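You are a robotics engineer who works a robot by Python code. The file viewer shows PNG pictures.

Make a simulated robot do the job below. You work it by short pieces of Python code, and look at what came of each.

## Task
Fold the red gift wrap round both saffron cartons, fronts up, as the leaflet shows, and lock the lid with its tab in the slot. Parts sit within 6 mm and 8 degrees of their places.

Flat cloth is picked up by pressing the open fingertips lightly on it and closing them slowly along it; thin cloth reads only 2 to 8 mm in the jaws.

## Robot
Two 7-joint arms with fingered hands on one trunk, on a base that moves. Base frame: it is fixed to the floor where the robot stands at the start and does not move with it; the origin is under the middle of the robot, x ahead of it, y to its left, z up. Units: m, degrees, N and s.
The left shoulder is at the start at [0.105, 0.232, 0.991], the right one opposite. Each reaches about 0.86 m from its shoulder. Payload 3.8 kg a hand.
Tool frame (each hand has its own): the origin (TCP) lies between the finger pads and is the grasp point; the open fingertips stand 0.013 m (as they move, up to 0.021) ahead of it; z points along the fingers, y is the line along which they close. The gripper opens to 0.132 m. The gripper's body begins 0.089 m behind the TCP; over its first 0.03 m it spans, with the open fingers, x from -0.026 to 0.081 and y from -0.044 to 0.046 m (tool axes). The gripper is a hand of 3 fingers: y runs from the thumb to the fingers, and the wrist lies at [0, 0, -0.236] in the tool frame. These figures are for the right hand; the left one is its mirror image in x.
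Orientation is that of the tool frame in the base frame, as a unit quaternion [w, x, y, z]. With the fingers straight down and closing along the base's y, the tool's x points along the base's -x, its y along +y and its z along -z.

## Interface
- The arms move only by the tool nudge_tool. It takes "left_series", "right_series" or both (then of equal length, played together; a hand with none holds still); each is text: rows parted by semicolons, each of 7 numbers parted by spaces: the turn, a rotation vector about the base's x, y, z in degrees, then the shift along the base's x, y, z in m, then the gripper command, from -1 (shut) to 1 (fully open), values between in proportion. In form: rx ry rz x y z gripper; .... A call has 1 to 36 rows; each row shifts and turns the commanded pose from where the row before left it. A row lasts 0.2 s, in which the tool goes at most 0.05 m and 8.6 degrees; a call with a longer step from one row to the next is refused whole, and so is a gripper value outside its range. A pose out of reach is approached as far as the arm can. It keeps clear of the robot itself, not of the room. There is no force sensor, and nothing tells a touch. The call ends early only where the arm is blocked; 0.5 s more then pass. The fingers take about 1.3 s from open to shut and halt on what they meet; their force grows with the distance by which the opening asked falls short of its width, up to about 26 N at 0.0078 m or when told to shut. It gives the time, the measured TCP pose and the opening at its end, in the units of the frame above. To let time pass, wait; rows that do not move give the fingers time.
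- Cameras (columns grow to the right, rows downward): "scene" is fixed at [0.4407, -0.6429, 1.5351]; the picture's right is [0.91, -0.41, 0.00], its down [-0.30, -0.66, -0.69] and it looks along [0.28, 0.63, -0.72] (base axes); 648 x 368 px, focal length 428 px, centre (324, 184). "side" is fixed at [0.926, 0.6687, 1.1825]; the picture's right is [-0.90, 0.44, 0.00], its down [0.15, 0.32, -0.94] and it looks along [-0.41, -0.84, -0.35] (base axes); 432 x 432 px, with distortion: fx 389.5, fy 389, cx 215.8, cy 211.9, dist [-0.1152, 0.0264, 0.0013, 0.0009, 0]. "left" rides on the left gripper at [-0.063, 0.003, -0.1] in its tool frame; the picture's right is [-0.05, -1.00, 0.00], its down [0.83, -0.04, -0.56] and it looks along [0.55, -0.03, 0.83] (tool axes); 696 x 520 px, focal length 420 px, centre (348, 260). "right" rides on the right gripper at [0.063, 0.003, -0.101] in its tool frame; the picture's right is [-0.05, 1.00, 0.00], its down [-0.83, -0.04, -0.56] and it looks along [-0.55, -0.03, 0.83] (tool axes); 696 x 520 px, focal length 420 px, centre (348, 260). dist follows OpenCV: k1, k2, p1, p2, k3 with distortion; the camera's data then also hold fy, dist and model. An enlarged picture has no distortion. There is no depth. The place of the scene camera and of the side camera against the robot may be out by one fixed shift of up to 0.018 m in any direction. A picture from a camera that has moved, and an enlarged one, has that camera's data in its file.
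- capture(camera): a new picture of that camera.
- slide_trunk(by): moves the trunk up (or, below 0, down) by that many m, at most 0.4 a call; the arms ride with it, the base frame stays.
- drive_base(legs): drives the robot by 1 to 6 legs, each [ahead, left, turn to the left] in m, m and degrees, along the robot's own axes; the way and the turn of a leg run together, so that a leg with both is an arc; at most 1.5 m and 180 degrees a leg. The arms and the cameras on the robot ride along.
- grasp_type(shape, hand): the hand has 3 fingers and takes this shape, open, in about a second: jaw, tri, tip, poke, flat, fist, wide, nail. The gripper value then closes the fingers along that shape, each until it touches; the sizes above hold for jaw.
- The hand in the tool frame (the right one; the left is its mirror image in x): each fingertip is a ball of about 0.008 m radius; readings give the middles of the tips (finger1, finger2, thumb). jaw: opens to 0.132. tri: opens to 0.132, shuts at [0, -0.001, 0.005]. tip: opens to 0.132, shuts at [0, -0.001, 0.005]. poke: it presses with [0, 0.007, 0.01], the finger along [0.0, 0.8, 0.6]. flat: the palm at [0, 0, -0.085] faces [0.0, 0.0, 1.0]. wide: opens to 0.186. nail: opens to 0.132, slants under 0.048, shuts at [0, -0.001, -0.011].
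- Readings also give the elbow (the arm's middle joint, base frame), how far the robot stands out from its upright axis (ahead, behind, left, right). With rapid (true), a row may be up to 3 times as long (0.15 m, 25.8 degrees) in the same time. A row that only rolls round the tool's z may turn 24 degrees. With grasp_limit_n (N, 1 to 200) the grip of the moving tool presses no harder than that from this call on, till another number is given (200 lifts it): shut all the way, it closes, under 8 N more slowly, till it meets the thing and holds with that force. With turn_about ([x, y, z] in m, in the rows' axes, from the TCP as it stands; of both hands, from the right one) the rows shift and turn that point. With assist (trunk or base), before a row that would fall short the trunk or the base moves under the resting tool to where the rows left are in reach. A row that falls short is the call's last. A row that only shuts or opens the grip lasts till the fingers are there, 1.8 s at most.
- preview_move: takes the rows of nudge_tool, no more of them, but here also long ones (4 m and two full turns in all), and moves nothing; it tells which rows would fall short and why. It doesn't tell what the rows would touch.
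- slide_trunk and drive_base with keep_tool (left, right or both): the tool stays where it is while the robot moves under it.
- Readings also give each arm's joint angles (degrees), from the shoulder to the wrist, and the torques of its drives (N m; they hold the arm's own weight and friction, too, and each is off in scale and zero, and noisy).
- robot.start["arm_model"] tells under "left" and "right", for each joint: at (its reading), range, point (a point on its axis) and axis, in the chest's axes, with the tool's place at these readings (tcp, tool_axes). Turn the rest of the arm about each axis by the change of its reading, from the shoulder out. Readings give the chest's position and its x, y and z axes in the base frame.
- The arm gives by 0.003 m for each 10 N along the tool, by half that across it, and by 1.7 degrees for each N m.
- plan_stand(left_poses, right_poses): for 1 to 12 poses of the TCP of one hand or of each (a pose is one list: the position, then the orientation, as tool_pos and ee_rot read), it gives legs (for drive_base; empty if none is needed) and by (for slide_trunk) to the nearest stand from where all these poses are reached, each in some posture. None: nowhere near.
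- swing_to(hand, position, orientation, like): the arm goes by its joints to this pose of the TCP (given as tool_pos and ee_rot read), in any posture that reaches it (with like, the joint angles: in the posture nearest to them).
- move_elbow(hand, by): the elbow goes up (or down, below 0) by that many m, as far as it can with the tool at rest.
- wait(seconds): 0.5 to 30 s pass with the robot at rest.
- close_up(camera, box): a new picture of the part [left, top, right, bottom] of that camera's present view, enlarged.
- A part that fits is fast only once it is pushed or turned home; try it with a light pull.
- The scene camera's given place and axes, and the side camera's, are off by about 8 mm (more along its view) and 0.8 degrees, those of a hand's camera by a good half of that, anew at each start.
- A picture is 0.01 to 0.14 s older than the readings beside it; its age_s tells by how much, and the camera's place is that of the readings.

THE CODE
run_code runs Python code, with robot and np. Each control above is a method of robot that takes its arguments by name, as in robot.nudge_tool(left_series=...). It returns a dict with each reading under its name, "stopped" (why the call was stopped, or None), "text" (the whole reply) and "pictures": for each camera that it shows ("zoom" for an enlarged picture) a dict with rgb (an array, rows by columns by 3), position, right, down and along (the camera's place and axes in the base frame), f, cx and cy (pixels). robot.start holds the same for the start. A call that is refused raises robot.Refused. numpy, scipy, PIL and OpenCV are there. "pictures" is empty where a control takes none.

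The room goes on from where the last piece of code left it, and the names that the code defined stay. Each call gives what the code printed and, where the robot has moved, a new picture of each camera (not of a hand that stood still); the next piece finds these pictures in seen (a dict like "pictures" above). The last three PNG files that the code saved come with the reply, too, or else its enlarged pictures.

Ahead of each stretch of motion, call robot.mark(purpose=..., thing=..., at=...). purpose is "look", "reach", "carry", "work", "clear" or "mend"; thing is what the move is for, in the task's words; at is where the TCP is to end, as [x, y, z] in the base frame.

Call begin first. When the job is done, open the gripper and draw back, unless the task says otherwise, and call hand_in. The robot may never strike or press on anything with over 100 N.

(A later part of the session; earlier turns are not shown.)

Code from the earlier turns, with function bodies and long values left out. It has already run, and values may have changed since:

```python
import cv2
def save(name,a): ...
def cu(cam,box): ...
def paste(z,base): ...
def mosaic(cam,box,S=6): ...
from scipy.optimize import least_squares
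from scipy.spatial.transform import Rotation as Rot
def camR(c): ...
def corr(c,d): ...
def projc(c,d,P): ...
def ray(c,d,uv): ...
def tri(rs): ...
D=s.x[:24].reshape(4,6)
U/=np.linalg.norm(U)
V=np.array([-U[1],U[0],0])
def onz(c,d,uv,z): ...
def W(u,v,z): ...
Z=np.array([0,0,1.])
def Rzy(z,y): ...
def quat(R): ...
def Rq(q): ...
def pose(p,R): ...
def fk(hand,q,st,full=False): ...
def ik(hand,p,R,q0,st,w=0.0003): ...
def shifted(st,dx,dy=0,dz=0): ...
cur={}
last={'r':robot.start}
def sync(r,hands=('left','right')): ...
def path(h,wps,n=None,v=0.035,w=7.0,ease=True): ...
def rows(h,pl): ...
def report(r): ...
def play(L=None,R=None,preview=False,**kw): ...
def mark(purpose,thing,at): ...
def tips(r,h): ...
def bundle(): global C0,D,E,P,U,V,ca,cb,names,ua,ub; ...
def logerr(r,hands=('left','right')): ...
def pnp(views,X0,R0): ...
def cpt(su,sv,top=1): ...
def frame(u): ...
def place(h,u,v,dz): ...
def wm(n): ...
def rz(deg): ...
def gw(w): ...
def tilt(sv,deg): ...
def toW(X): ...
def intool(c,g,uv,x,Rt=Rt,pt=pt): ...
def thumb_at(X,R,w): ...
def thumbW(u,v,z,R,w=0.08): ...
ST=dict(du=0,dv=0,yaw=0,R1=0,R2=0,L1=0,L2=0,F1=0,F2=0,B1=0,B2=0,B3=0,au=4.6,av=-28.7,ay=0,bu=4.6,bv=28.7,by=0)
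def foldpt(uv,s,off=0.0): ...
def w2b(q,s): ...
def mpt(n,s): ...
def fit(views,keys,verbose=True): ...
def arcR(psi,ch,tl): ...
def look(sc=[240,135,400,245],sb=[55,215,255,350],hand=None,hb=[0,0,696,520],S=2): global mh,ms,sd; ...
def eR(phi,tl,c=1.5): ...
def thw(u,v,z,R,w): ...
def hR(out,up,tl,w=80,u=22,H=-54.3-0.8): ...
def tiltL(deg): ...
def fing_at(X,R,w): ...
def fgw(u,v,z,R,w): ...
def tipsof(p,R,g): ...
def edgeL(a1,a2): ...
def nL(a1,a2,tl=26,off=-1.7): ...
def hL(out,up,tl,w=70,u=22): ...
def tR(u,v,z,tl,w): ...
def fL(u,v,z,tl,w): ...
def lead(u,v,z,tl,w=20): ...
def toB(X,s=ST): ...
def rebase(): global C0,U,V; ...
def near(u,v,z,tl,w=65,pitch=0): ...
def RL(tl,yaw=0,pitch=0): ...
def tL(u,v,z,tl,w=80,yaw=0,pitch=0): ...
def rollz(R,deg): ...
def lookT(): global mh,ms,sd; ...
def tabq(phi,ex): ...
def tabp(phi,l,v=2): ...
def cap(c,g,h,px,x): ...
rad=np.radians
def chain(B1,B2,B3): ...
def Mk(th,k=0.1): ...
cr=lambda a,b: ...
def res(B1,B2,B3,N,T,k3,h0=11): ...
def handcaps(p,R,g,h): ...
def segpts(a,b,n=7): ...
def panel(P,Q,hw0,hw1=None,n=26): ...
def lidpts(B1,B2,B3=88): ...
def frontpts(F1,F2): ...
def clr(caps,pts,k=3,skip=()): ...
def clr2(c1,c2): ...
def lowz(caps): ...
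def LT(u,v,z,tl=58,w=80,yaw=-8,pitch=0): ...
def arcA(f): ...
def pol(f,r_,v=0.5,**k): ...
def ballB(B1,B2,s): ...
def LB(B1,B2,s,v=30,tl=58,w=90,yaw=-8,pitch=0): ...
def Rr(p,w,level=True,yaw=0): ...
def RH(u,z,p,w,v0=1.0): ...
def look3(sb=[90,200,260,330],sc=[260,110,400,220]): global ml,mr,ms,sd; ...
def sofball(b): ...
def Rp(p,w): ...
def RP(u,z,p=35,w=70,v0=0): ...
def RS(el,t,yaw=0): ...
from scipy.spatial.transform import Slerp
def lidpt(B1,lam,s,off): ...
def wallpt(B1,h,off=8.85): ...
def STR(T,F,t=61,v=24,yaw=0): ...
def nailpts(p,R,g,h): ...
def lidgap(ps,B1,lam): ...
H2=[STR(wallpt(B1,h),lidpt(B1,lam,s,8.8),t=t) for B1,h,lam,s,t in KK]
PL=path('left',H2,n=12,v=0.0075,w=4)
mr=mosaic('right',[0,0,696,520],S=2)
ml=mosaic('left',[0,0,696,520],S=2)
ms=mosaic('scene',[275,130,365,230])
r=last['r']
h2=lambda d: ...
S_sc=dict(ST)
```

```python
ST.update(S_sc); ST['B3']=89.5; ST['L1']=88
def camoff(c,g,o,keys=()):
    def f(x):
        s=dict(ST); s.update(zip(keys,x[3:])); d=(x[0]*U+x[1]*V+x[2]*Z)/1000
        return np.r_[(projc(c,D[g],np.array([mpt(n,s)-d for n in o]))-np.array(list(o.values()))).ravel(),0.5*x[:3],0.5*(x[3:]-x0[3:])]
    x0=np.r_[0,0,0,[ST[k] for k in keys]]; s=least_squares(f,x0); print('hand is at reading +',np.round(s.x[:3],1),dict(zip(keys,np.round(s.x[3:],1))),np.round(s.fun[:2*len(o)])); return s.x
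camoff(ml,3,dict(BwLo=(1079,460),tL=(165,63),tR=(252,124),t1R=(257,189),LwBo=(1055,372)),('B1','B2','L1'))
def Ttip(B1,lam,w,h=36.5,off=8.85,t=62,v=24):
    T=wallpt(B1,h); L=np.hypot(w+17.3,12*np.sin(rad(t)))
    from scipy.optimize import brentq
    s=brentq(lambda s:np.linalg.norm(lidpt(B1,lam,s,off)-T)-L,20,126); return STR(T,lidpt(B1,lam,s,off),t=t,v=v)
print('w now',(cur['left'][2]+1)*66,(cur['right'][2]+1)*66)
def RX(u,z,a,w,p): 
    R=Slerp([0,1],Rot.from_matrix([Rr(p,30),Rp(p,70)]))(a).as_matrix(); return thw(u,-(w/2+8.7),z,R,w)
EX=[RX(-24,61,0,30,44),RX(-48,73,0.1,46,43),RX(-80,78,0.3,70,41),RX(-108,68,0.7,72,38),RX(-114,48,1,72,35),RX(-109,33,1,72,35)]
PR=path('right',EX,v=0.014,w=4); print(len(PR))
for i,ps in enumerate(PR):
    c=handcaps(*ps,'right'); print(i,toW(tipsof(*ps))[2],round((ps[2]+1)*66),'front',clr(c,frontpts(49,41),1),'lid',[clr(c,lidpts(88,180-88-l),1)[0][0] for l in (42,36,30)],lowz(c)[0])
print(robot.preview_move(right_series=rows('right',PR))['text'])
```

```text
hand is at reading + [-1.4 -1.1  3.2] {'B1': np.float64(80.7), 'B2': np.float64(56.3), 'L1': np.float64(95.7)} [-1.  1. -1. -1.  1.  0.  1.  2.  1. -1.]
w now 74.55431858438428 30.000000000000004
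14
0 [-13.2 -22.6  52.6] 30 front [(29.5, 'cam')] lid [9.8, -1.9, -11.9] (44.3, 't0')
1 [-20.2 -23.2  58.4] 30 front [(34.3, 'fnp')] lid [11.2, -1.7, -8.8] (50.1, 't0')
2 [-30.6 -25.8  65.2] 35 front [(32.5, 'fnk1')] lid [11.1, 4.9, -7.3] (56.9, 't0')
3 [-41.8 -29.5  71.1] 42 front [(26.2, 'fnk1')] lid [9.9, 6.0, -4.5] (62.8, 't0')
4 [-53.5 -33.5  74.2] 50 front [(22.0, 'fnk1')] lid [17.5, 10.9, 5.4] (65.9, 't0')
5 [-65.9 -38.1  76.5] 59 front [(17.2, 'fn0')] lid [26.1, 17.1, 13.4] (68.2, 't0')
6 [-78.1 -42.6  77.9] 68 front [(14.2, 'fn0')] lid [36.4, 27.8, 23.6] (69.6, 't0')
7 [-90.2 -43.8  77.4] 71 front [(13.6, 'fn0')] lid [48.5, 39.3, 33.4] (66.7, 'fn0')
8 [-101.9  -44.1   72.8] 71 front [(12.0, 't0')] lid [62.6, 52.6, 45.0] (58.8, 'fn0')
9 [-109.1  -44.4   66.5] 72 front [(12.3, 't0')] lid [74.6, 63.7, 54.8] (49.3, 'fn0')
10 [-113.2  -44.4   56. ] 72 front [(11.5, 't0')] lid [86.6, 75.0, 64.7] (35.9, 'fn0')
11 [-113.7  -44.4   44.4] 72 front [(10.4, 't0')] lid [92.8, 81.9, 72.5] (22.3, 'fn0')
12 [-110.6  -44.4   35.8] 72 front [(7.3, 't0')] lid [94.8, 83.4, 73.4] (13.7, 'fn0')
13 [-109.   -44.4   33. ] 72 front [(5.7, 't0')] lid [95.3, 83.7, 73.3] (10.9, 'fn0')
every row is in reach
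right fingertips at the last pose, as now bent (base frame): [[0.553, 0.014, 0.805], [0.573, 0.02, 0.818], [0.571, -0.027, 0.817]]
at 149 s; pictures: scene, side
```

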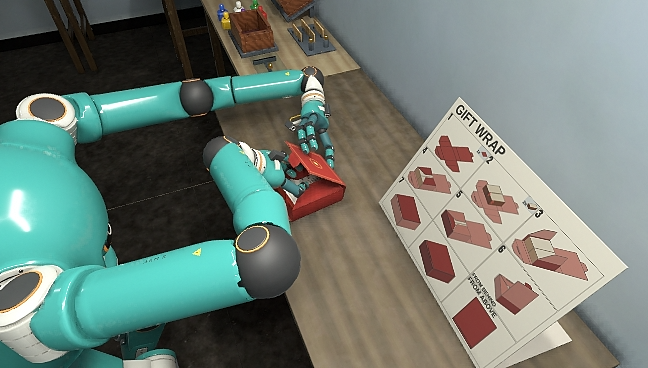

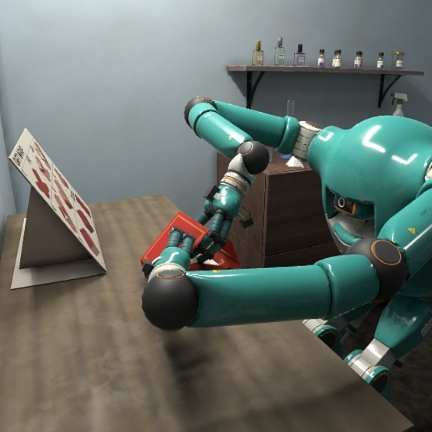

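```python
w0=(cur['left'][2]+1)*66
PR=path('right',EX[:3]+[RX(-104,72,0.6,72,39)],n=12,v=0.014,w=4)
sched=[(83,42.8),(85,42.8),(87,42.6),(87,42.4),(87,41.5),(87,39.5),(87,37),(87,34.5),(87,32.5),(87,31),(87,30.2),(87,30)]
PL=[Ttip(B1,lam,w0,h=37,off=8.85,t=63) for B1,lam in sched]
def Ttip(B1,lam,w,h=37,offT=6.0,offF=9.0,t=62,v=24,du=0):
    from scipy.optimize import brentq
    T=wallpt(B1,h,offT); L=np.hypot(w+17.3,12*np.sin(rad(t)))
    s=brentq(lambda s:np.linalg.norm(lidpt(B1,lam,s,offF)-T)-L,20,126); d=np.array([du,0]); ps=STR(T+d,lidpt(B1,lam,s,offF)+d,t=t,v=v); return (ps[0],ps[1],gw(w/1000))
sched=[(81.5,42.7),(84,42.7),(86.5,42.6),(87,42.4),(87,41.5),(87,39.5),(87,37),(87,34.5),(87,32.5),(87,31),(87,30.2),(87,30)]
PL=[Ttip(B1,lam,w0,t=63) for B1,lam in sched]
print(toW(tipsof(*cur['left']))[1:].tolist())
for (B1,lam),pl,pr in zip(sched,PL,PR):
    c=handcaps(*pr,'right'); print(toW(tipsof(*pl))[1:].tolist(),toW(tipsof(*pr))[2],clr(c,lidpts(B1,180-B1-lam),1))
mark('clear','side flaps of the gift wrap',PR[-1][0])
r=play(PL,PR)
print(toW(tips(r,'left')),toW(tips(r,'right')))
def look4(sc=[260,130,365,230]):
    global ml,mr,ms
    ms=mosaic('scene',sc); mr=mosaic('right',[0,0,696,520],S=2); ml=mosaic('left',[0,0,696,520],S=2)
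    save('a.png',cv2.resize(ms['rgb'],None,fx=2,fy=2,interpolation=cv2.INTER_CUBIC)); save('b.png',mr['rgb']); save('c.png',ml['rgb'])
look4()
```

```text
[[19.8, 29.0, 105.7], [79.0, 24.0, 35.6]]
[[19.2, 29.0, 105.6], [77.6, 24.0, 34.9]] [-13.1 -22.6  52.5] [(12.7, 'ffp')]
[[17.3, 29.0, 105.8], [76.1, 24.0, 35.4]] [-19.6 -23.2  57.9] [(14.9, 'ffk2')]
[[15.3, 29.0, 105.8], [74.5, 24.0, 35.8]] [-27.9 -24.9  63.5] [(12.3, 'ffm')]
[[14.7, 29.0, 105.6], [74.2, 24.0, 35.8]] [-36.8 -27.9  68.7] [(9.7, 'ffk1')]
[[13.7, 29.0, 104.8], [74.2, 24.0, 35.8]] [-46.  -30.8  72.6] [(11.7, 'ffk1')]
[[11.6, 29.0, 102.9], [74.2, 24.0, 35.8]] [-55.6 -34.3  74.7] [(15.9, 'ffd')]
[[9.0, 29.0, 100.4], [74.1, 24.0, 35.8]] [-65.7 -38.   76.5] [(18.6, 'ff0')]
[[6.5, 29.0, 97.8], [74.1, 24.0, 35.8]] [-75.6 -41.7  77.7] [(24.3, 'ff0')]
[[4.6, 29.0, 95.6], [74.1, 24.0, 35.8]] [-85.1 -43.6  78.2] [(31.2, 'ff0')]
[[3.2, 29.0, 94.0], [74.1, 24.0, 35.8]] [-94.2 -44.   76.3] [(38.6, 'ff0')]
[[2.5, 29.0, 93.1], [74.1, 24.0, 35.8]] [-101.6  -44.3   73.2] [(45.5, 'ff0')]
[[2.3, 29.0, 92.9], [74.1, 24.0, 35.8]] [-104.   -44.4   72. ] [(48.1, 'ff0')]
left [0.7202 0.0405 0.8518] err mm [-0.8 -0.3  1.2] deg [ 0.  -0.2 -0.1] w 0.0749 q [97.2, 45.9, -41.2, 53.9, -45.8, 84.3, 58.4]
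right [ 0.5718 -0.0032  0.8606] err mm [ 0.3 -0.6  3.6] deg [-0.2 -0.2  0.1] w 0.0721 q [141.8, 51.0, -88.1, 131.8, 66.7, -83.0, 16.6]
[[  0.5  28.7  94.8]
 [ 16.3  17.3 108.3]
 [ 75.   24.7  36.6]] [[-118.1   41.8   68.4]
 [ -99.    43.1   82.6]
 [-104.1  -45.8   76.3]]
at 152 s; pictures: scene, right, left, side, a.png, b.png, c.png
```

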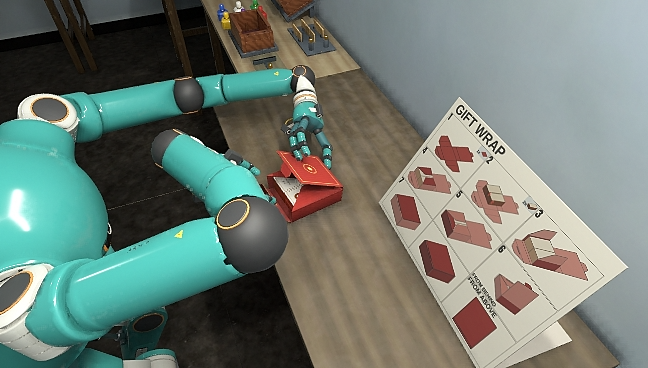

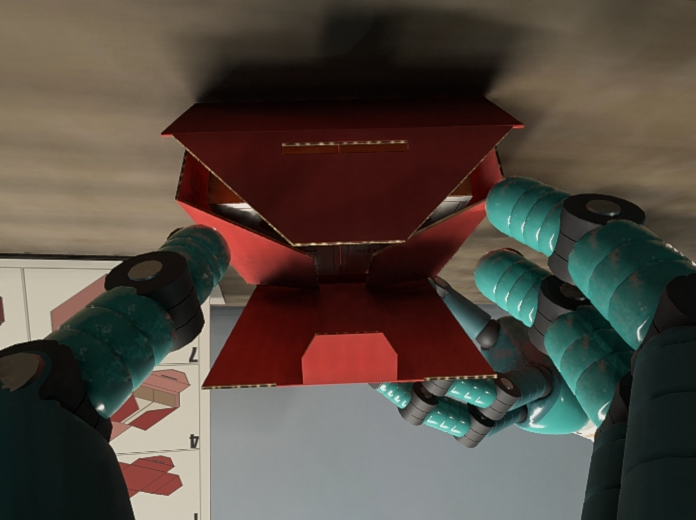

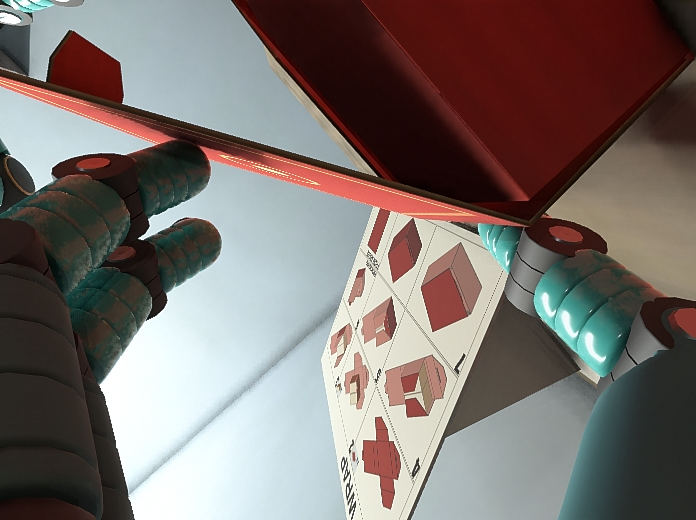

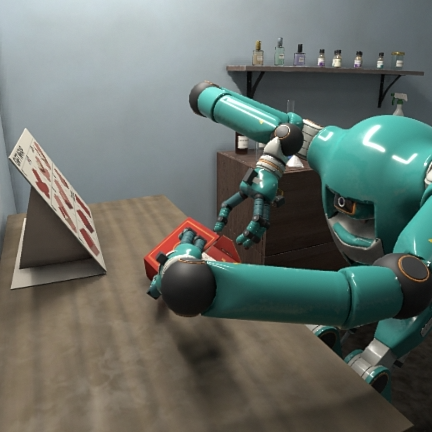

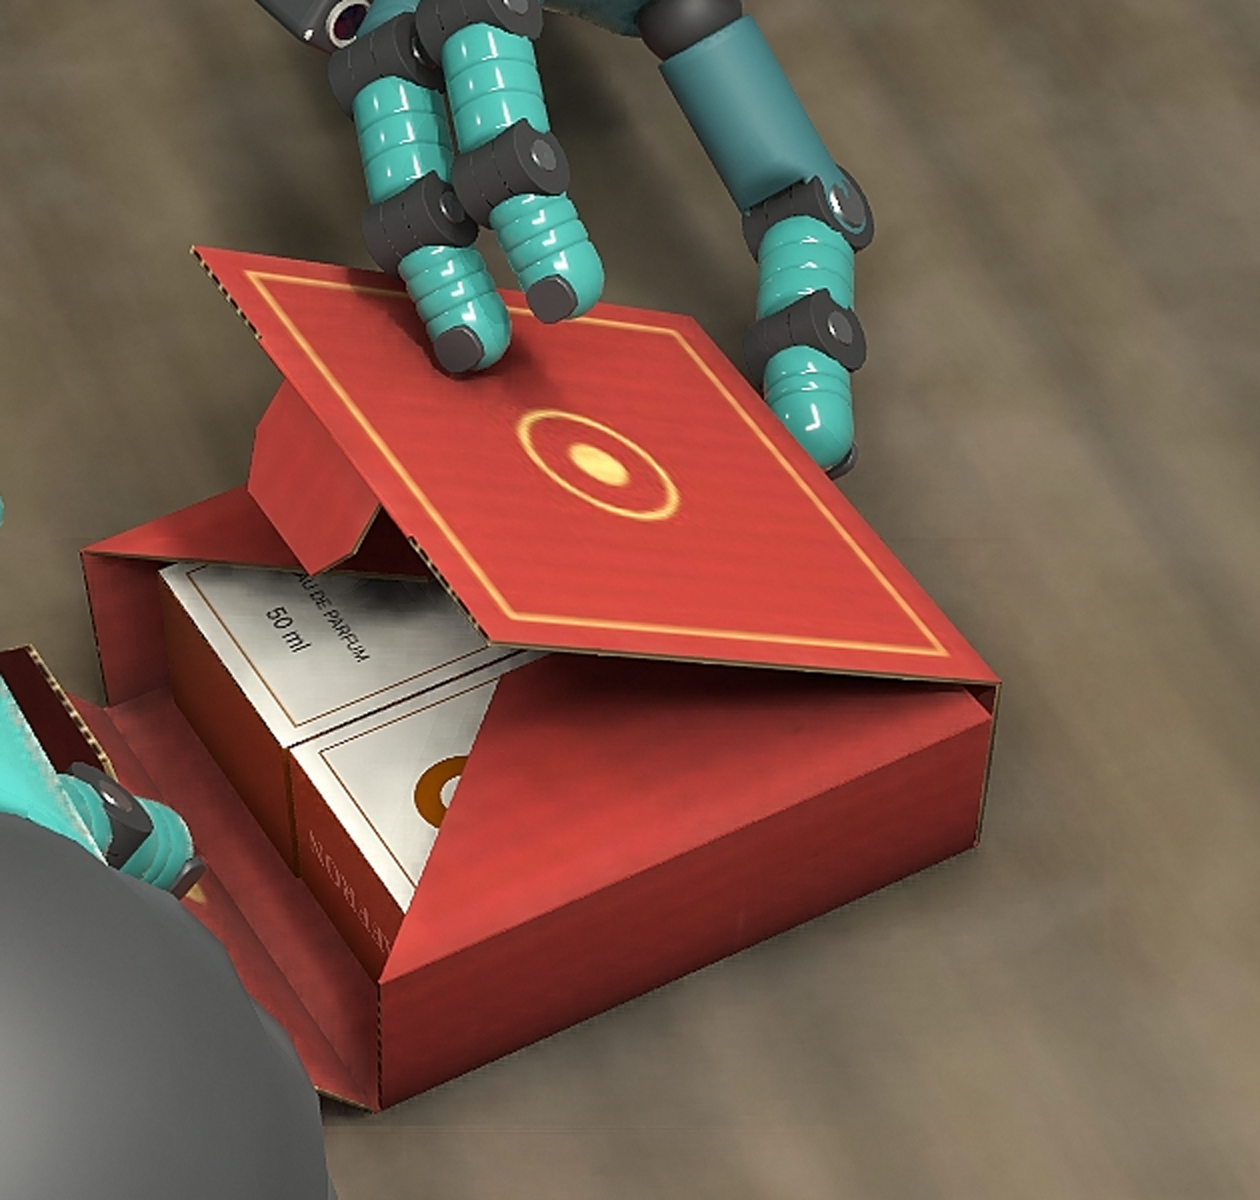

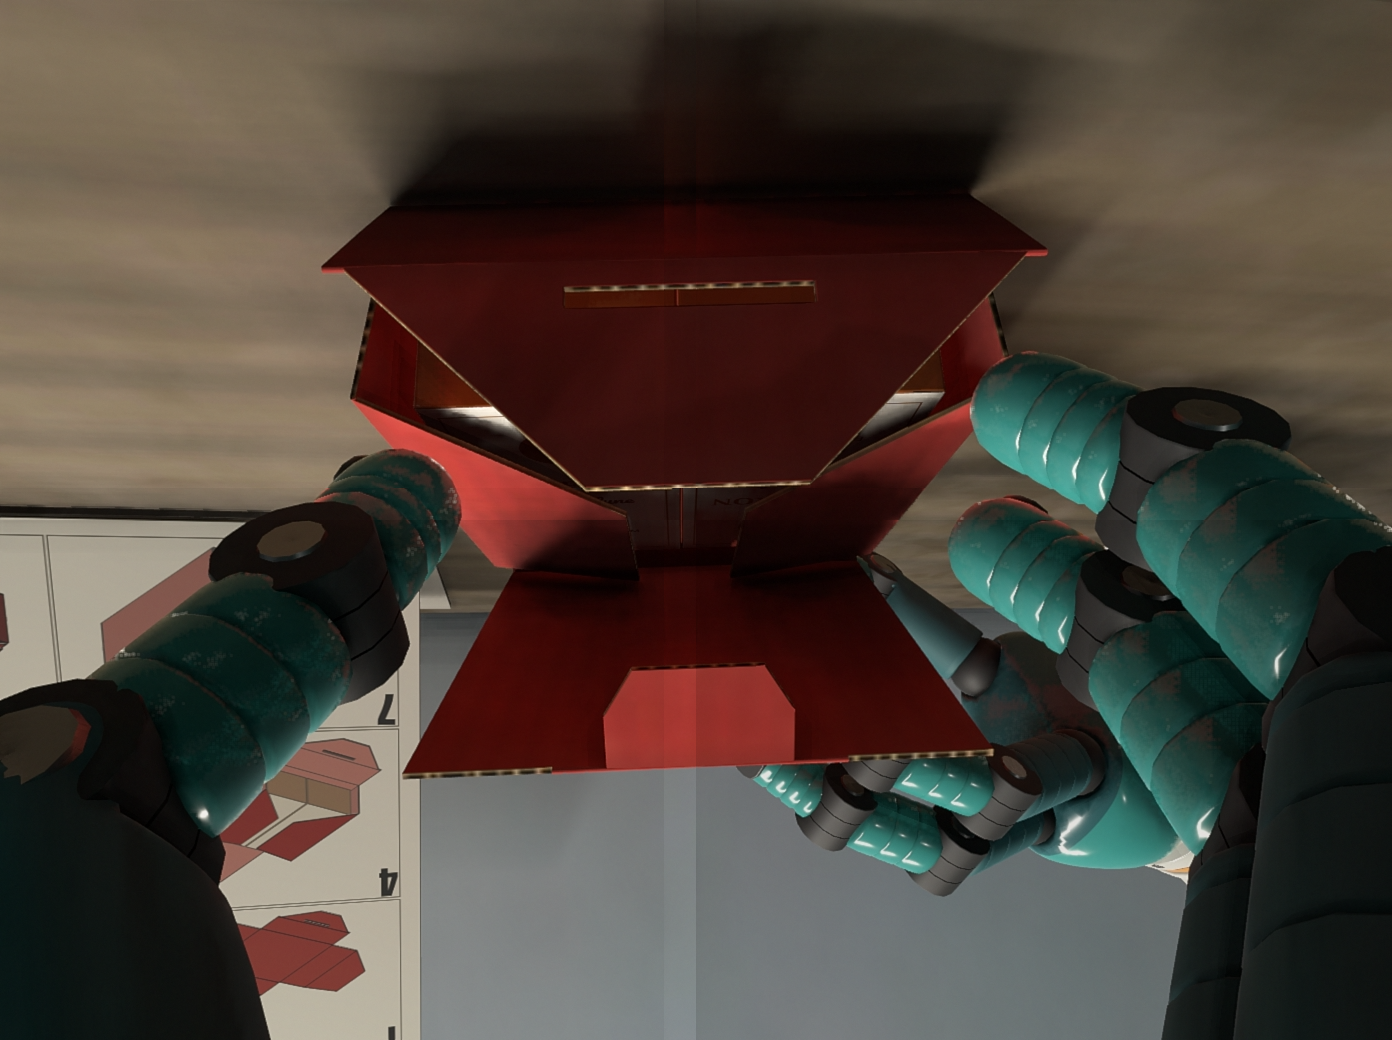

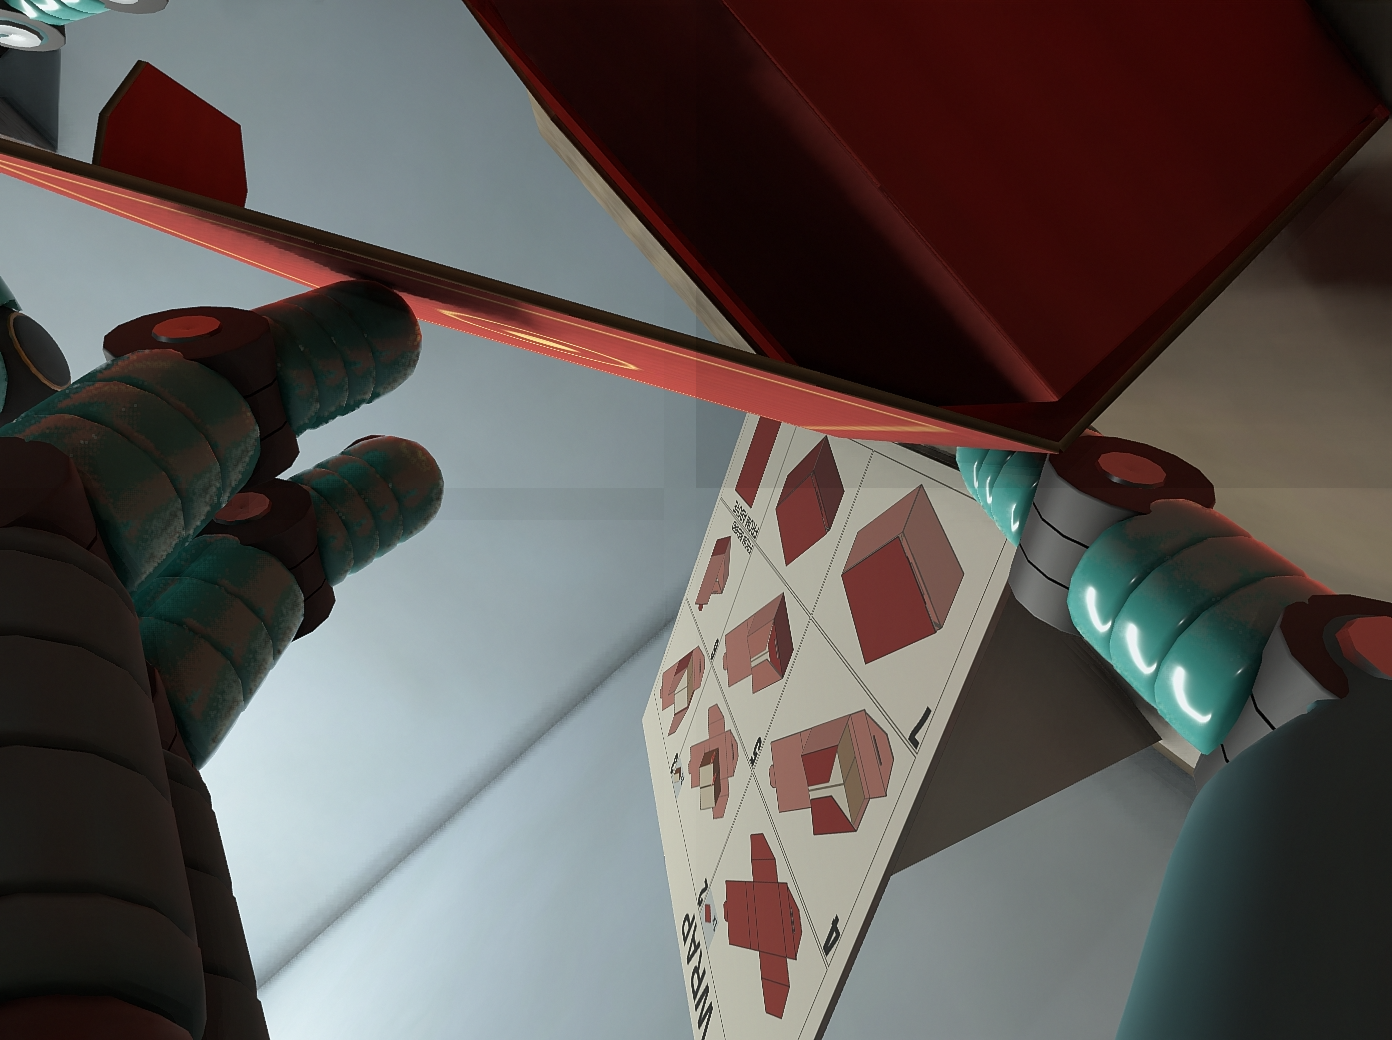

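```python
ST.update(B1=86,B2=64,R1=80,L1=80,R2=90,L2=90)
ob_s=h2(dict(lidLo=(192,246),lidRo=(492,643),BwRo=(1001,683),BwLo=(691,317),BR=(976,846),FR=(380,1109),RwFo=(380,983),RwBo=(991,717),LwFo=(82,552),FL=(107,707),tRo=(316,572),tLo=(249,490),RtFo=(497,679),aFL=(290,749),FtL=(30,647)))
ob_r=dict(FwRo=(322,268),FwLo=(1048,251),FtRo=(587,488),FtLo=(808,481),sRio=(564,287),sLio=(816,282),sRoo=(564,308),sLoo=(816,303),RwFo=(351,400),tRo=(633,671),tLo=(765,666),lidRo=(405,779),lidLo=(993,755),RtFo=(627,514),LtFo=(747,510),FRo=(393,207),FLo=(970,193))
fit([(ms,0,ob_s),(mr,2,ob_r)],['du','dv','yaw','B1','B2','B3','R1','L1','R2','L2','F1','F2','au','av'])
camoff(mr,2,ob_r)
camoff(ml,3,dict(BwLo=(1062,453),tL=(147,62),tR=(240,126),t1R=(247,190),LwBo=(1059,399),BLo=(1391,116)))
print([sofball(b) for b in toW(tips(r,'left'))])
print({n:toW(mpt(n,ST))[0].tolist() for n in ['tL','tR','FtL','FtR','sLi','sRi','RtF','LtF','RwF','LwF']})
```

```text
{'du': -4.3, 'dv': -1.0, 'yaw': 0.6, 'B1': 84.3, 'B2': 64.0, 'B3': 90.5, 'R1': 84.5, 'L1': 85.1, 'R2': 86.7, 'L2': 86.0, 'F1': 48.7, 'F2': 40.3, 'au': 6.1, 'av': -29.0} rms 1.06
{'tRo': [-1, 3]}
{'FtLo': [4, 1], 'lidRo': [-1, 5], 'lidLo': [1, 4], 'RtFo': [3, -1], 'FRo': [-2, 6], 'FLo': [-2, 7]}
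hand is at reading + [-0.2  0.   0.3] {} [-1. -1. -0. -2. -2. -0.  4. -1.  0.  0. -1. -1.  0. -1.  1. -2.  3. -2. -1. -1.  0. -1. -1.  3.  0.  2.  3. -2. -1. -1. -2.  6. -3.  6.]
hand is at reading + [-0.7 -1.8  0.7] {} [-10.  12.   2.   3.   2.   2.  -1.   4.   9.  -5.  -2. -12.]
[(81.6, 7.1), (75.3, 26.9), (-12.3, -3.4)]
{'tL': [-52.7, 11.5, 93.4], 'tR': [-52.4, -14.5, 93.4], 'FtL': [-99.2, 15.1, 72.6], 'FtR': [-98.8, -18.9, 72.6], 'sLi': [-98.6, 18.5, 37.7], 'sRi': [-98.2, -22.3, 37.7], 'RtF': [-17.8, -15.7, 48.9], 'LtF': [-18.1, 13.1, 49.1], 'RwF': [-69.3, -65.4, 41.9], 'LwF': [-70.7, 61.7, 41.9]}
at 152 s; pictures: none, as the robot has not moved
```

```python
rebase()
cur['right'][0]=cur['right'][0]+np.array([0.0003,-0.0006,0.0036])
print(toW(tipsof(*cur['left']))[1:].tolist(),toW(tipsof(*cur['right'])).tolist())
def TT(B1,lam,**k):
    k={'offT':8.3,'offF':7.6,'t':63,'v':24.2,**k}; return Ttip(B1,lam,w0,**k)
print(toW(tipsof(*TT(84.3,31.7)))[1:].tolist())
PR=path('right',[RX(-111,58,0.9,72,36),RX(-109,38,1,72,35),RX(-101,33,1,72,35),RX(-79,33,1,72,35)],n=15,v=0.009,w=4)
B=[84.3]*10+[85,86,87,87.7,88]; Lm=[31.7]*10+[31.3,30.5,29.5,28.5,28]
PL=[TT(b,l) for b,l in zip(B,Lm)]
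PL[:10]=[tuple(cur['left'])]*10
for ps in PR: c=handcaps(*ps,'right'); print(toW(tipsof(*ps))[2],clr(c,frontpts(48.7,40.3),1),lowz(c)[0])
print(clr2(handcaps(*PR[-1],'right'),handcaps(*PL[-1],'left')),clr(handcaps(*PR[-1],'right'),lidpts(88,64)))
play(PL,PR,preview=True)
```

```text
frame [0.6765 0.0072 0.7819] 6.337316597532952
[[6.9, 29.9, 92.9], [78.7, 24.1, 35.8]] [[-113.7, 45.0, 69.0], [-95.0, 45.7, 84.1], [-99.9, -43.0, 75.6]]
[[6.6, 29.2, 92.6], [78.1, 24.2, 35.2]]
[-101.   -43.2   74.7] [(12.2, 't0')] (59.9, 'fn0')
[-103.9  -43.5   72.1] [(11.8, 't0')] (56.3, 'fn0')
[-107.6  -44.    67.9] [(11.5, 't0')] (50.7, 'fn0')
[-110.2  -44.3   63.5] [(11.2, 't0')] (44.8, 'fn0')
[-111.1  -44.4   58.8] [(10.1, 't0')] (38.7, 'fn0')
[-110.8  -44.4   53.2] [(8.2, 't0')] (32.4, 'fn0')
[-110.4  -44.4   46.8] [(6.7, 'ff0')] (25.6, 'fn0')
[-109.7  -44.4   41. ] [(6.2, 'ff0')] (19.2, 'fn0')
[-108.2  -44.4   36.5] [(4.7, 't0')] (14.4, 'fn0')
[-102.4  -44.4   33.1] [(-1.0, 't0')] (11.1, 'fn0')
[-96.7 -44.4  33. ] [(-6.7, 't0')] (10.9, 'fn0')
[-90.9 -44.4  33. ] [(-8.3, 'td')] (10.9, 'fn0')
[-84.8 -44.4  33. ] [(-5.8, 'ffd')] (10.9, 'fn0')
[-80.5 -44.4  33. ] [(-3.2, 'ffk1')] (10.9, 'fn0')
[-79.  -44.4  33. ] [(-3.0, 'ffk1')] (10.9, 'fn0')
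[(82.3, 'ff0', 'fn0'), (82.3, 'ff0', 'fnd')] [(48.7, 'tk1'), (50.2, 'tm'), (50.6, 'ffk1')]
every row is in reach
left fingertips at the last pose, as now bent (base frame): [[0.672, 0.037, 0.871], [0.688, 0.028, 0.886], [0.749, 0.041, 0.817]]
right fingertips at the last pose, as now bent (base frame): [[0.574, 0.037, 0.799], [0.593, 0.042, 0.813], [0.602, -0.047, 0.815]]
at 152 s; pictures: scene, side
```

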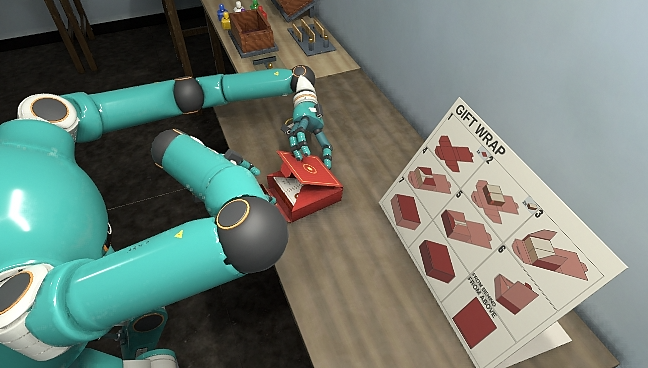

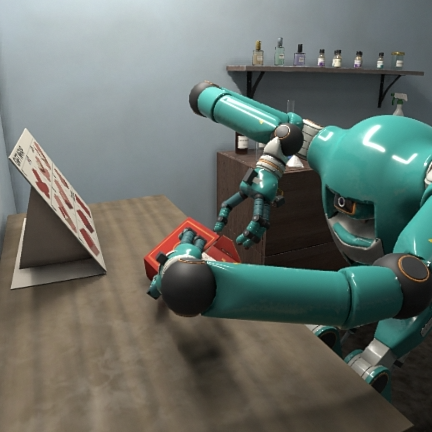

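```python
PR=path('right',[RX(-111,58,0.9,72,36),RX(-109,37,1,72,35),RX(-103,30.8,1,72,35),RX(-92,34,1,72,35),RX(-79,36,1,72,35)],n=16,v=0.009,w=4)
B=[85,86,87,87.7,88]; Lm=[31.3,30.5,29.5,28.5,28]
PL=[tuple(cur['left'])]*11+[TT(b,l) for b,l in zip(B,Lm)]
mark('work','front wall of the gift wrap',PR[-1][0])
r=play(PL,PR)
print(toW(tips(r,'left')),toW(tips(r,'right')))
look4()
```

```text
left [0.7154 0.0419 0.8504] err mm [-0.7  1.9  1.7] deg [-0.  -0.2  0.1] w 0.0759 q [95.3, 47.9, -40.6, 59.3, -47.0, 80.7, 57.7]
right [ 0.5896 -0.0029  0.8181] err mm [-0.8 -0.2  1.1] deg [ 0.3 -0.2 -0. ] w 0.0717 q [137.6, 48.2, -91.5, 126.3, 65.3, -81.1, 8.6]
[[ -0.8  31.   90.8]
 [ 14.2  19.7 105.3]
 [ 76.6  26.   36.5]] [[-98.7  40.6  22.6]
 [-80.   44.2  36.3]
 [-80.2 -45.2  37.5]]
at 155 s; pictures: scene, right, left, side, a.png, b.png, c.png
```

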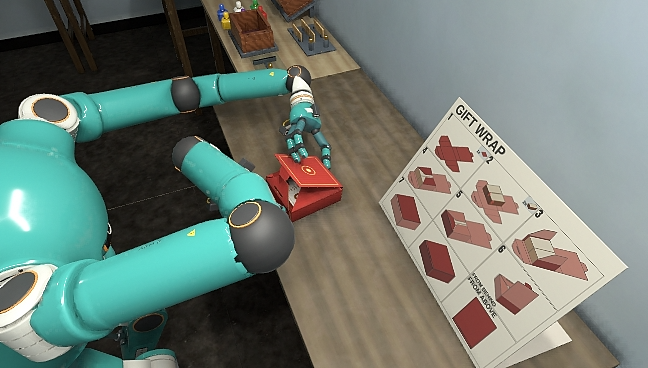

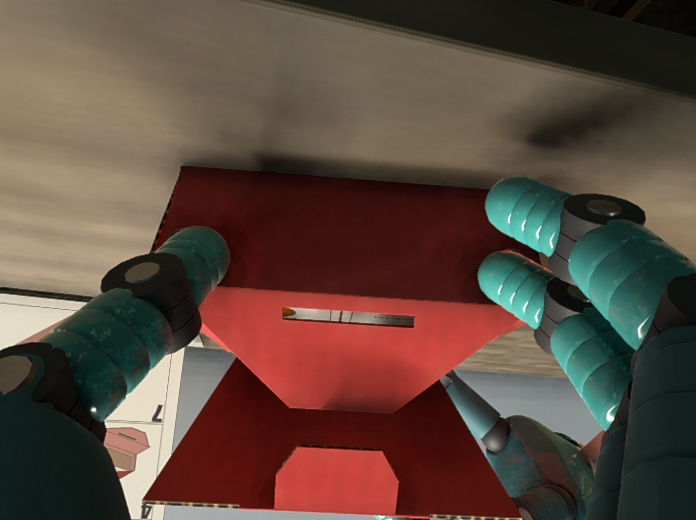

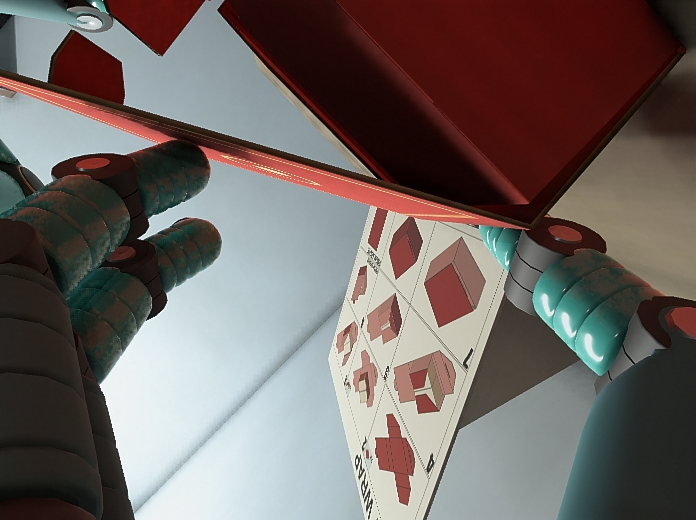

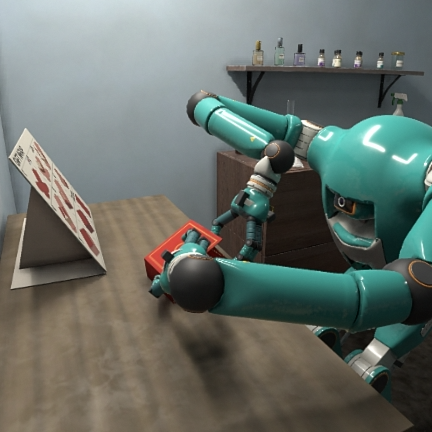

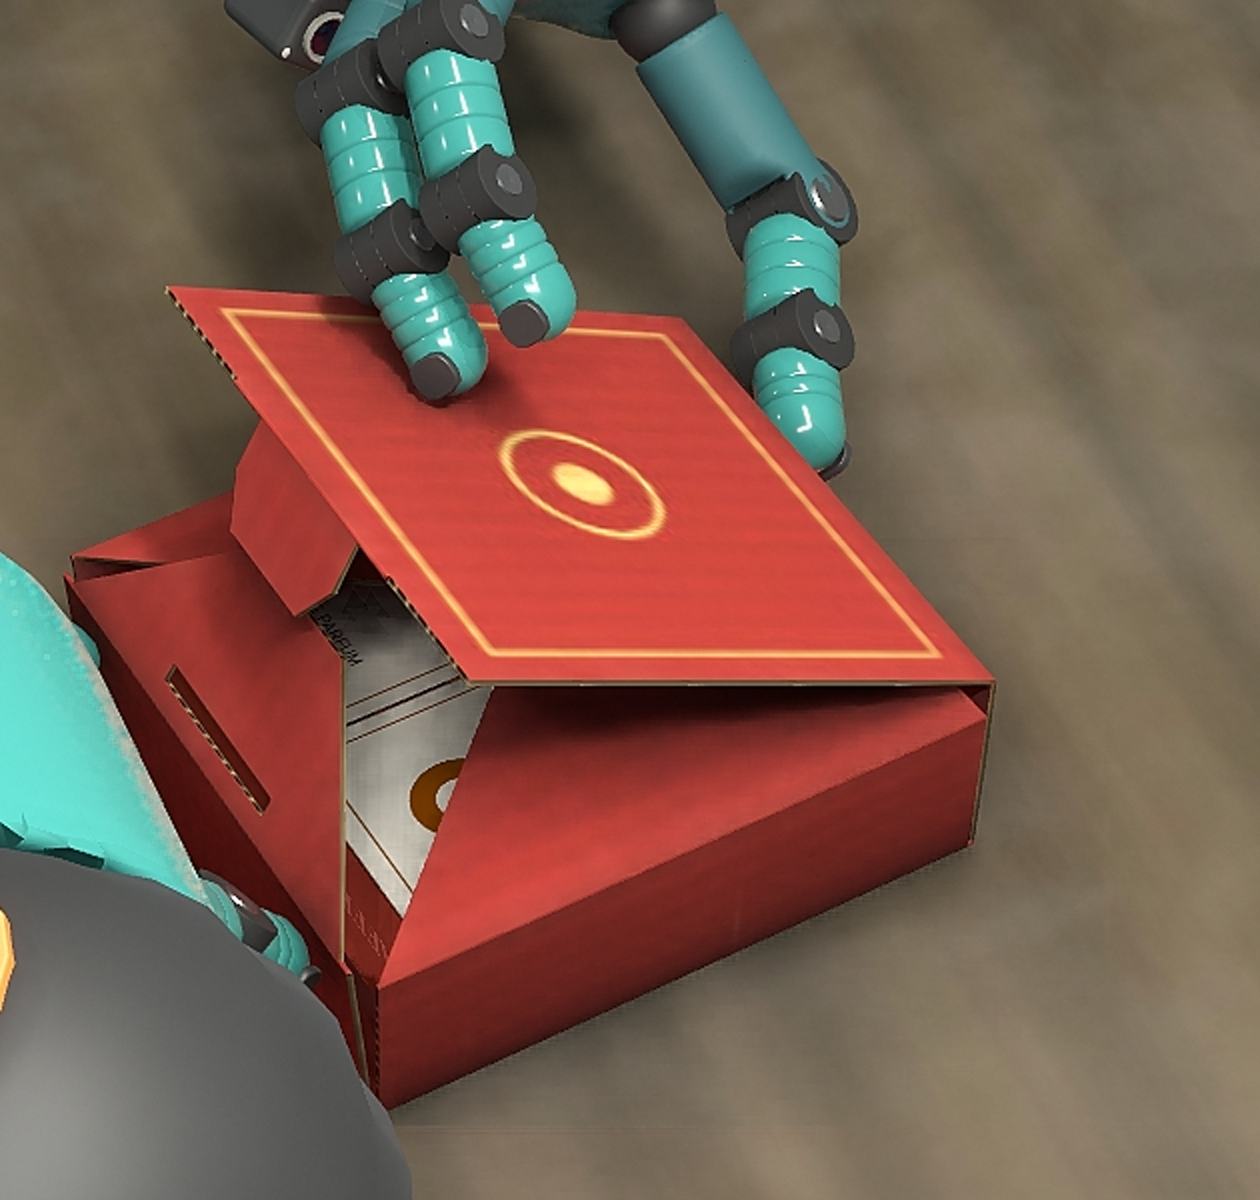

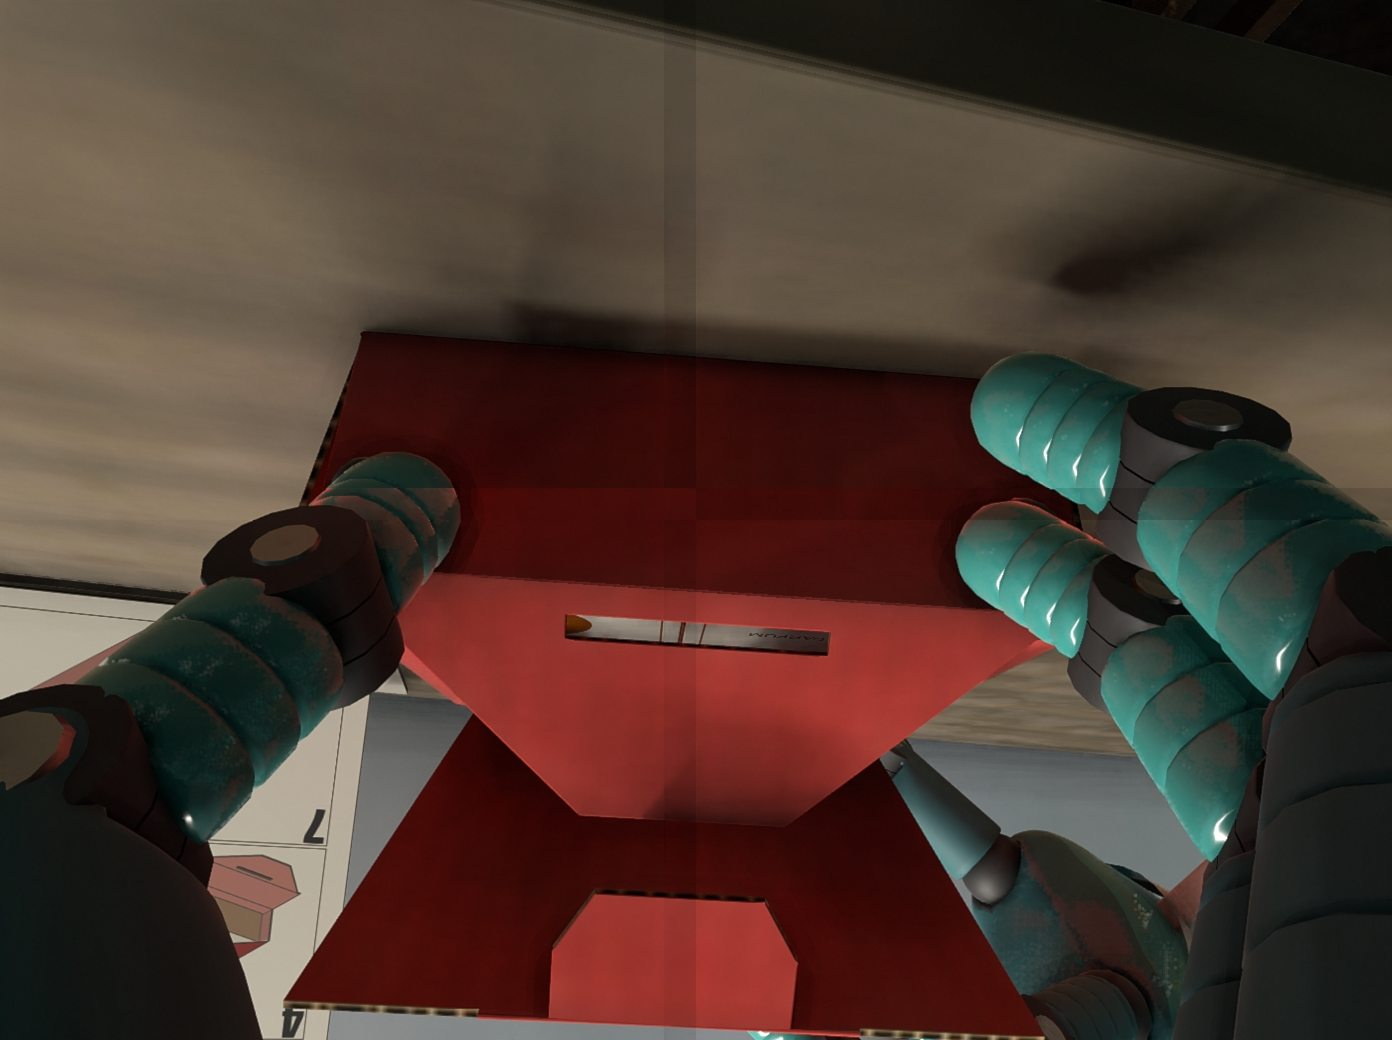

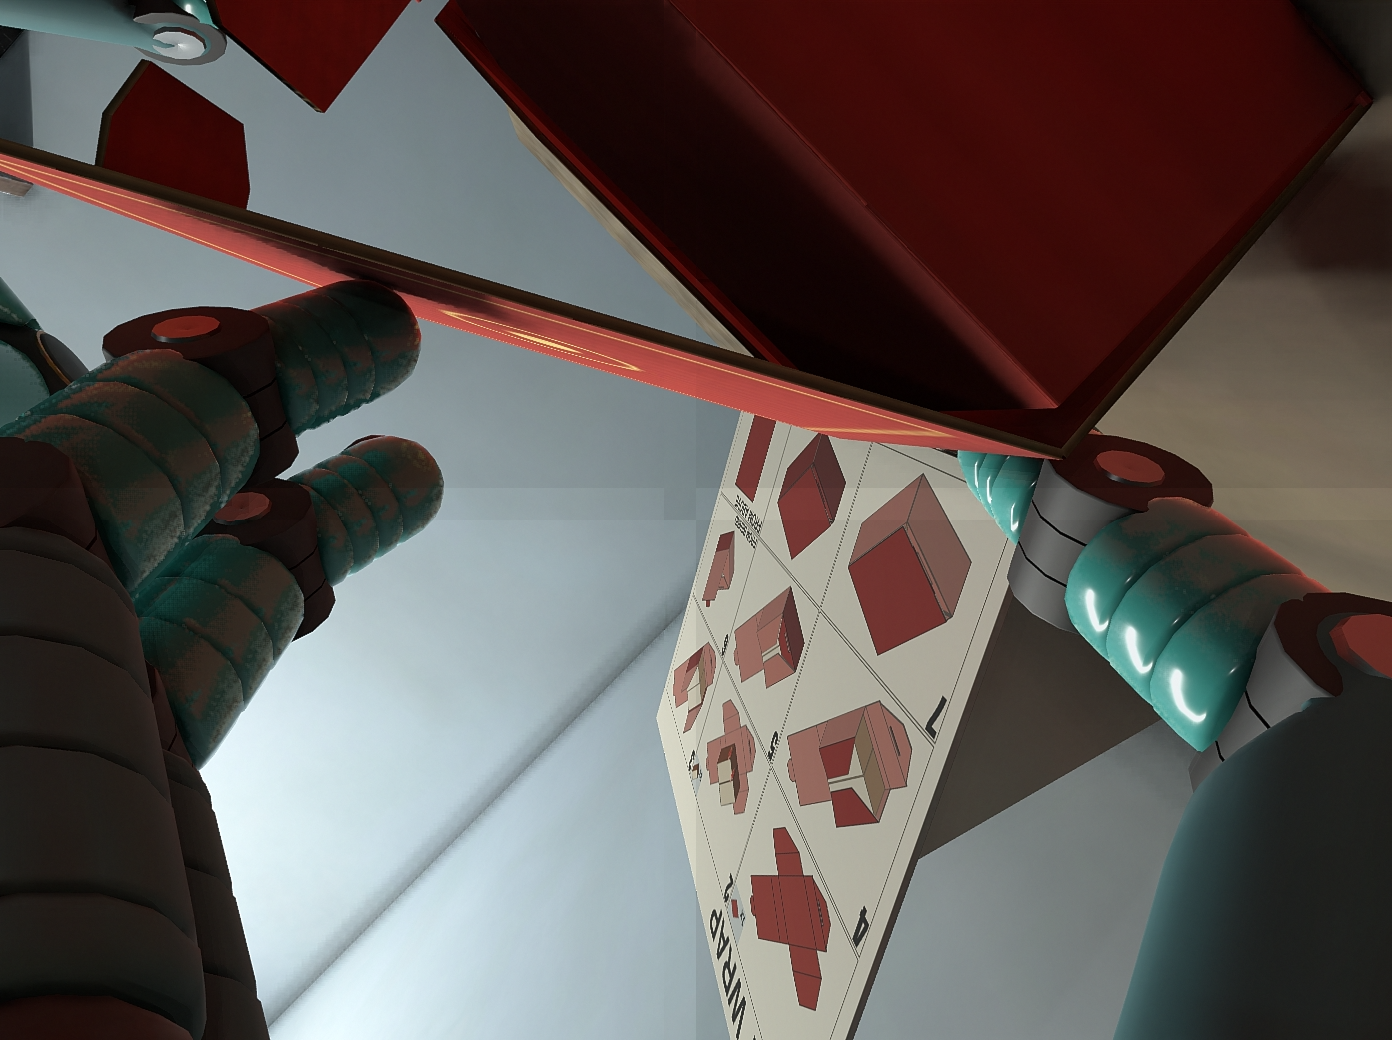

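```python
ST.update(B1=86,B2=66,F1=84)
ob_s=h2(dict(lidLo=(166,287),lidRo=(468,682),BwRo=(996,682),BwLo=(682,318),BR=(972,844),RwFo=(380,987),RwBo=(986,720),LwFo=(72,557),tRo=(297,614),tLo=(230,528),FwRo=(345,968),FwLo=(65,577),sLio=(164,680),sLoo=(177,666),sRio=(261,813),sRoo=(271,800),FtRo=(342,660)))
ob_r=dict(FRo=(362,332),sRio=(565,614),sLio=(830,632),sRoo=(565,638),sLoo=(828,656),FtRo=(580,815),FtLo=(786,826),tRo=(594,895),tLo=(765,903),lidRo=(284,1008),t1Ro=(552,952),t1Lo=(797,964))
fit([(ms,0,ob_s),(mr,2,ob_r)],['du','dv','yaw','B1','B2','B3','R1','L1','F1','F2'])
camoff(mr,2,ob_r)
camoff(ml,3,dict(FtR=(324,112),tL=(151,62),tR=(243,124),t1R=(250,190)))
print([sofball(b) for b in toW(tips(r,'left'))])
def land(B1,F1,B3,F2r=40,lams=np.arange(26,6,-0.1),pr=False):
    H=np.array([-66.1-43.2*np.cos(rad(F1)),0.55+43.2*np.sin(rad(F1))]); out=None
    for lam in lams:
        P1,P2,P3,t,e=chain(B1,180-B1-lam,B3); tip=P3+22*t; n=np.array([np.sin(rad(lam)),np.cos(rad(lam))])
        ph=180-F1-F2r
        while ((H+39.5*np.array([np.cos(rad(ph)),np.sin(rad(ph))]))-P2)@n>-1.1: ph-=0.1
        q=tip-H; d=q@[np.cos(rad(ph)),np.sin(rad(ph))]; g=q@[-np.sin(rad(ph)),np.cos(rad(ph))]-0.55
        if pr and abs(lam-round(lam))<.01: print(round(lam),'phi',round(ph,1),'d',round(d,1),'gap',round(g,1))
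        if g<0: return round(lam,1),round(ph,1),round(d,1)
print(land(ST['B1'],ST['F1'],ST['B3'],pr=True))
for b,f in ((87,87),(88,88),(89,88),(89,89),(90,90)): print(b,f,land(b,f,ST['B3']))
```

```text
{'du': -1.0, 'dv': 0.7, 'yaw': 0.4, 'B1': 84.7, 'B2': 67.4, 'B3': 88.8, 'R1': 83.6, 'L1': 85.8, 'F1': 85.4, 'F2': 43.2} rms 1.67
{'BwRo': [-1, -3], 'FwLo': [-2, -4]}
{'FRo': [1, 8], 'sRio': [-1, 7], 'sLio': [-4, 6], 'sRoo': [-2, 5], 'sLoo': [-5, 4], 'FtLo': [-6, -1], 'tLo': [-5, -1], 't1Lo': [-4, 0]}
hand is at reading + [ 2.1 -0.5  0.2] {} [ 1.  0.  1.  2.  2.  2. -0.  1.  0.  0. -1. -3. -2. -2.  1. -3.  0. -2. -3.  2. -1.  0.  1.  0.]
hand is at reading + [0.  1.4 0.4] {} [ 2.  2.  0.  0. -1. -1. -2. -1.]
[(83.0, 6.8), (76.5, 26.6), (-10.9, -4.9)]
26 phi 54.6 d 40.5 gap 8.7
25 phi 54.6 d 38.4 gap 7.9
24 phi 54.6 d 36.3 gap 7.1
23 phi 54.6 d 34.2 gap 6.3
22 phi 54.6 d 32.1 gap 5.4
21 phi 54.6 d 30.0 gap 4.5
20 phi 54.6 d 28.0 gap 3.6
19 phi 54.6 d 25.9 gap 2.6
18 phi 54.6 d 23.9 gap 1.6
17 phi 54.6 d 21.9 gap 0.6
(np.float64(16.4), np.float64(54.6), np.float64(20.7))
87 87 (np.float64(11.3), 33.9, np.float64(9.6))
88 88 (np.float64(10.6), 30.8, np.float64(7.4))
89 88 (np.float64(10.3), 29.5, np.float64(6.4))
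89 89 (np.float64(10.1), 28.6, np.float64(5.5))
90 90 (np.float64(9.7), 26.8, np.float64(3.7))
at 155 s; pictures: none, as the robot has not moved
```

```python
def TT(B1,lam,**k):
    k={'offT':7.2,'offF':7.1,'t':63,'v':24.2,'du':-1,**k}; return Ttip(B1,lam,w0,**k)
print(toW(tipsof(*cur['left']))[1:].tolist(),toW(tipsof(*TT(84.7,27.9)))[1:].tolist())
sched=[(85.5,27.5),(86.8,26.2),(87.8,24.2),(88,22),(88,19.8),(88,17.8),(88,16.2),(88,15.3),(88,15)]
PL=[TT(b,l,t=63-3*(28-l)/13) for b,l in sched]
PR=[RX(u,36,1,72,35) for u in (-78.4,-77.5,-76.8,-76.6)]
print(lowz(handcaps(*PL[-1],'left')),clr(handcaps(*PL[-1],'left'),lidpts(88,77),6))
mark('work','tab of the lid into the slot',TT(88,0,t=58)[0])
r=play(PL,PR)
print(toW(tips(r,'left')),toW(tips(r,'right')))
def look5():
    global ml,mr,ms
    ms=mosaic('scene',[260,140,350,230]); mr=mosaic('right',[232,260,464,433],S=6); ml=mosaic('left',[0,0,696,520],S=2)
    save('a.png',cv2.resize(ms['rgb'],None,fx=2,fy=2,interpolation=cv2.INTER_CUBIC)); save('b.png',mr['rgb']); save('c.png',ml['rgb'])
look5()
```

```text
[[0.7, 29.2, 88.5], [75.8, 24.2, 35.8]] [[0.9, 29.2, 88.4], [75.8, 24.2, 35.3]]
[(27.5, 't0'), (27.5, 'td')] [(-3.3, 'fn0'), (-3.3, 'fnd'), (-2.5, 't0'), (-2.5, 'td'), (4.0, 'tk1'), (5.5, 'tm')]
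left [0.708  0.039  0.8429] err mm [-0.3 -0.   1.4] deg [-0.1 -0.2 -0.3] w 0.0756 q [94.4, 50.9, -41.0, 67.8, -52.4, 76.4, 53.0]
right [ 0.5912 -0.0036  0.8186] err mm [-1.6 -1.2  1.6] deg [-0.2  0.   0.1] w 0.0731 q [138.8, 48.0, -92.5, 125.7, 66.1, -80.3, 8.3]
[[-11.9  30.   74.1]
 [ -0.5  17.5  90.8]
 [ 73.1  23.7  36.9]] [[-97.4  39.6  22.9]
 [-78.6  43.3  36.4]
 [-78.6 -46.1  38.3]]
at 158 s; pictures: scene, left, side, a.png, b.png, c.png
```

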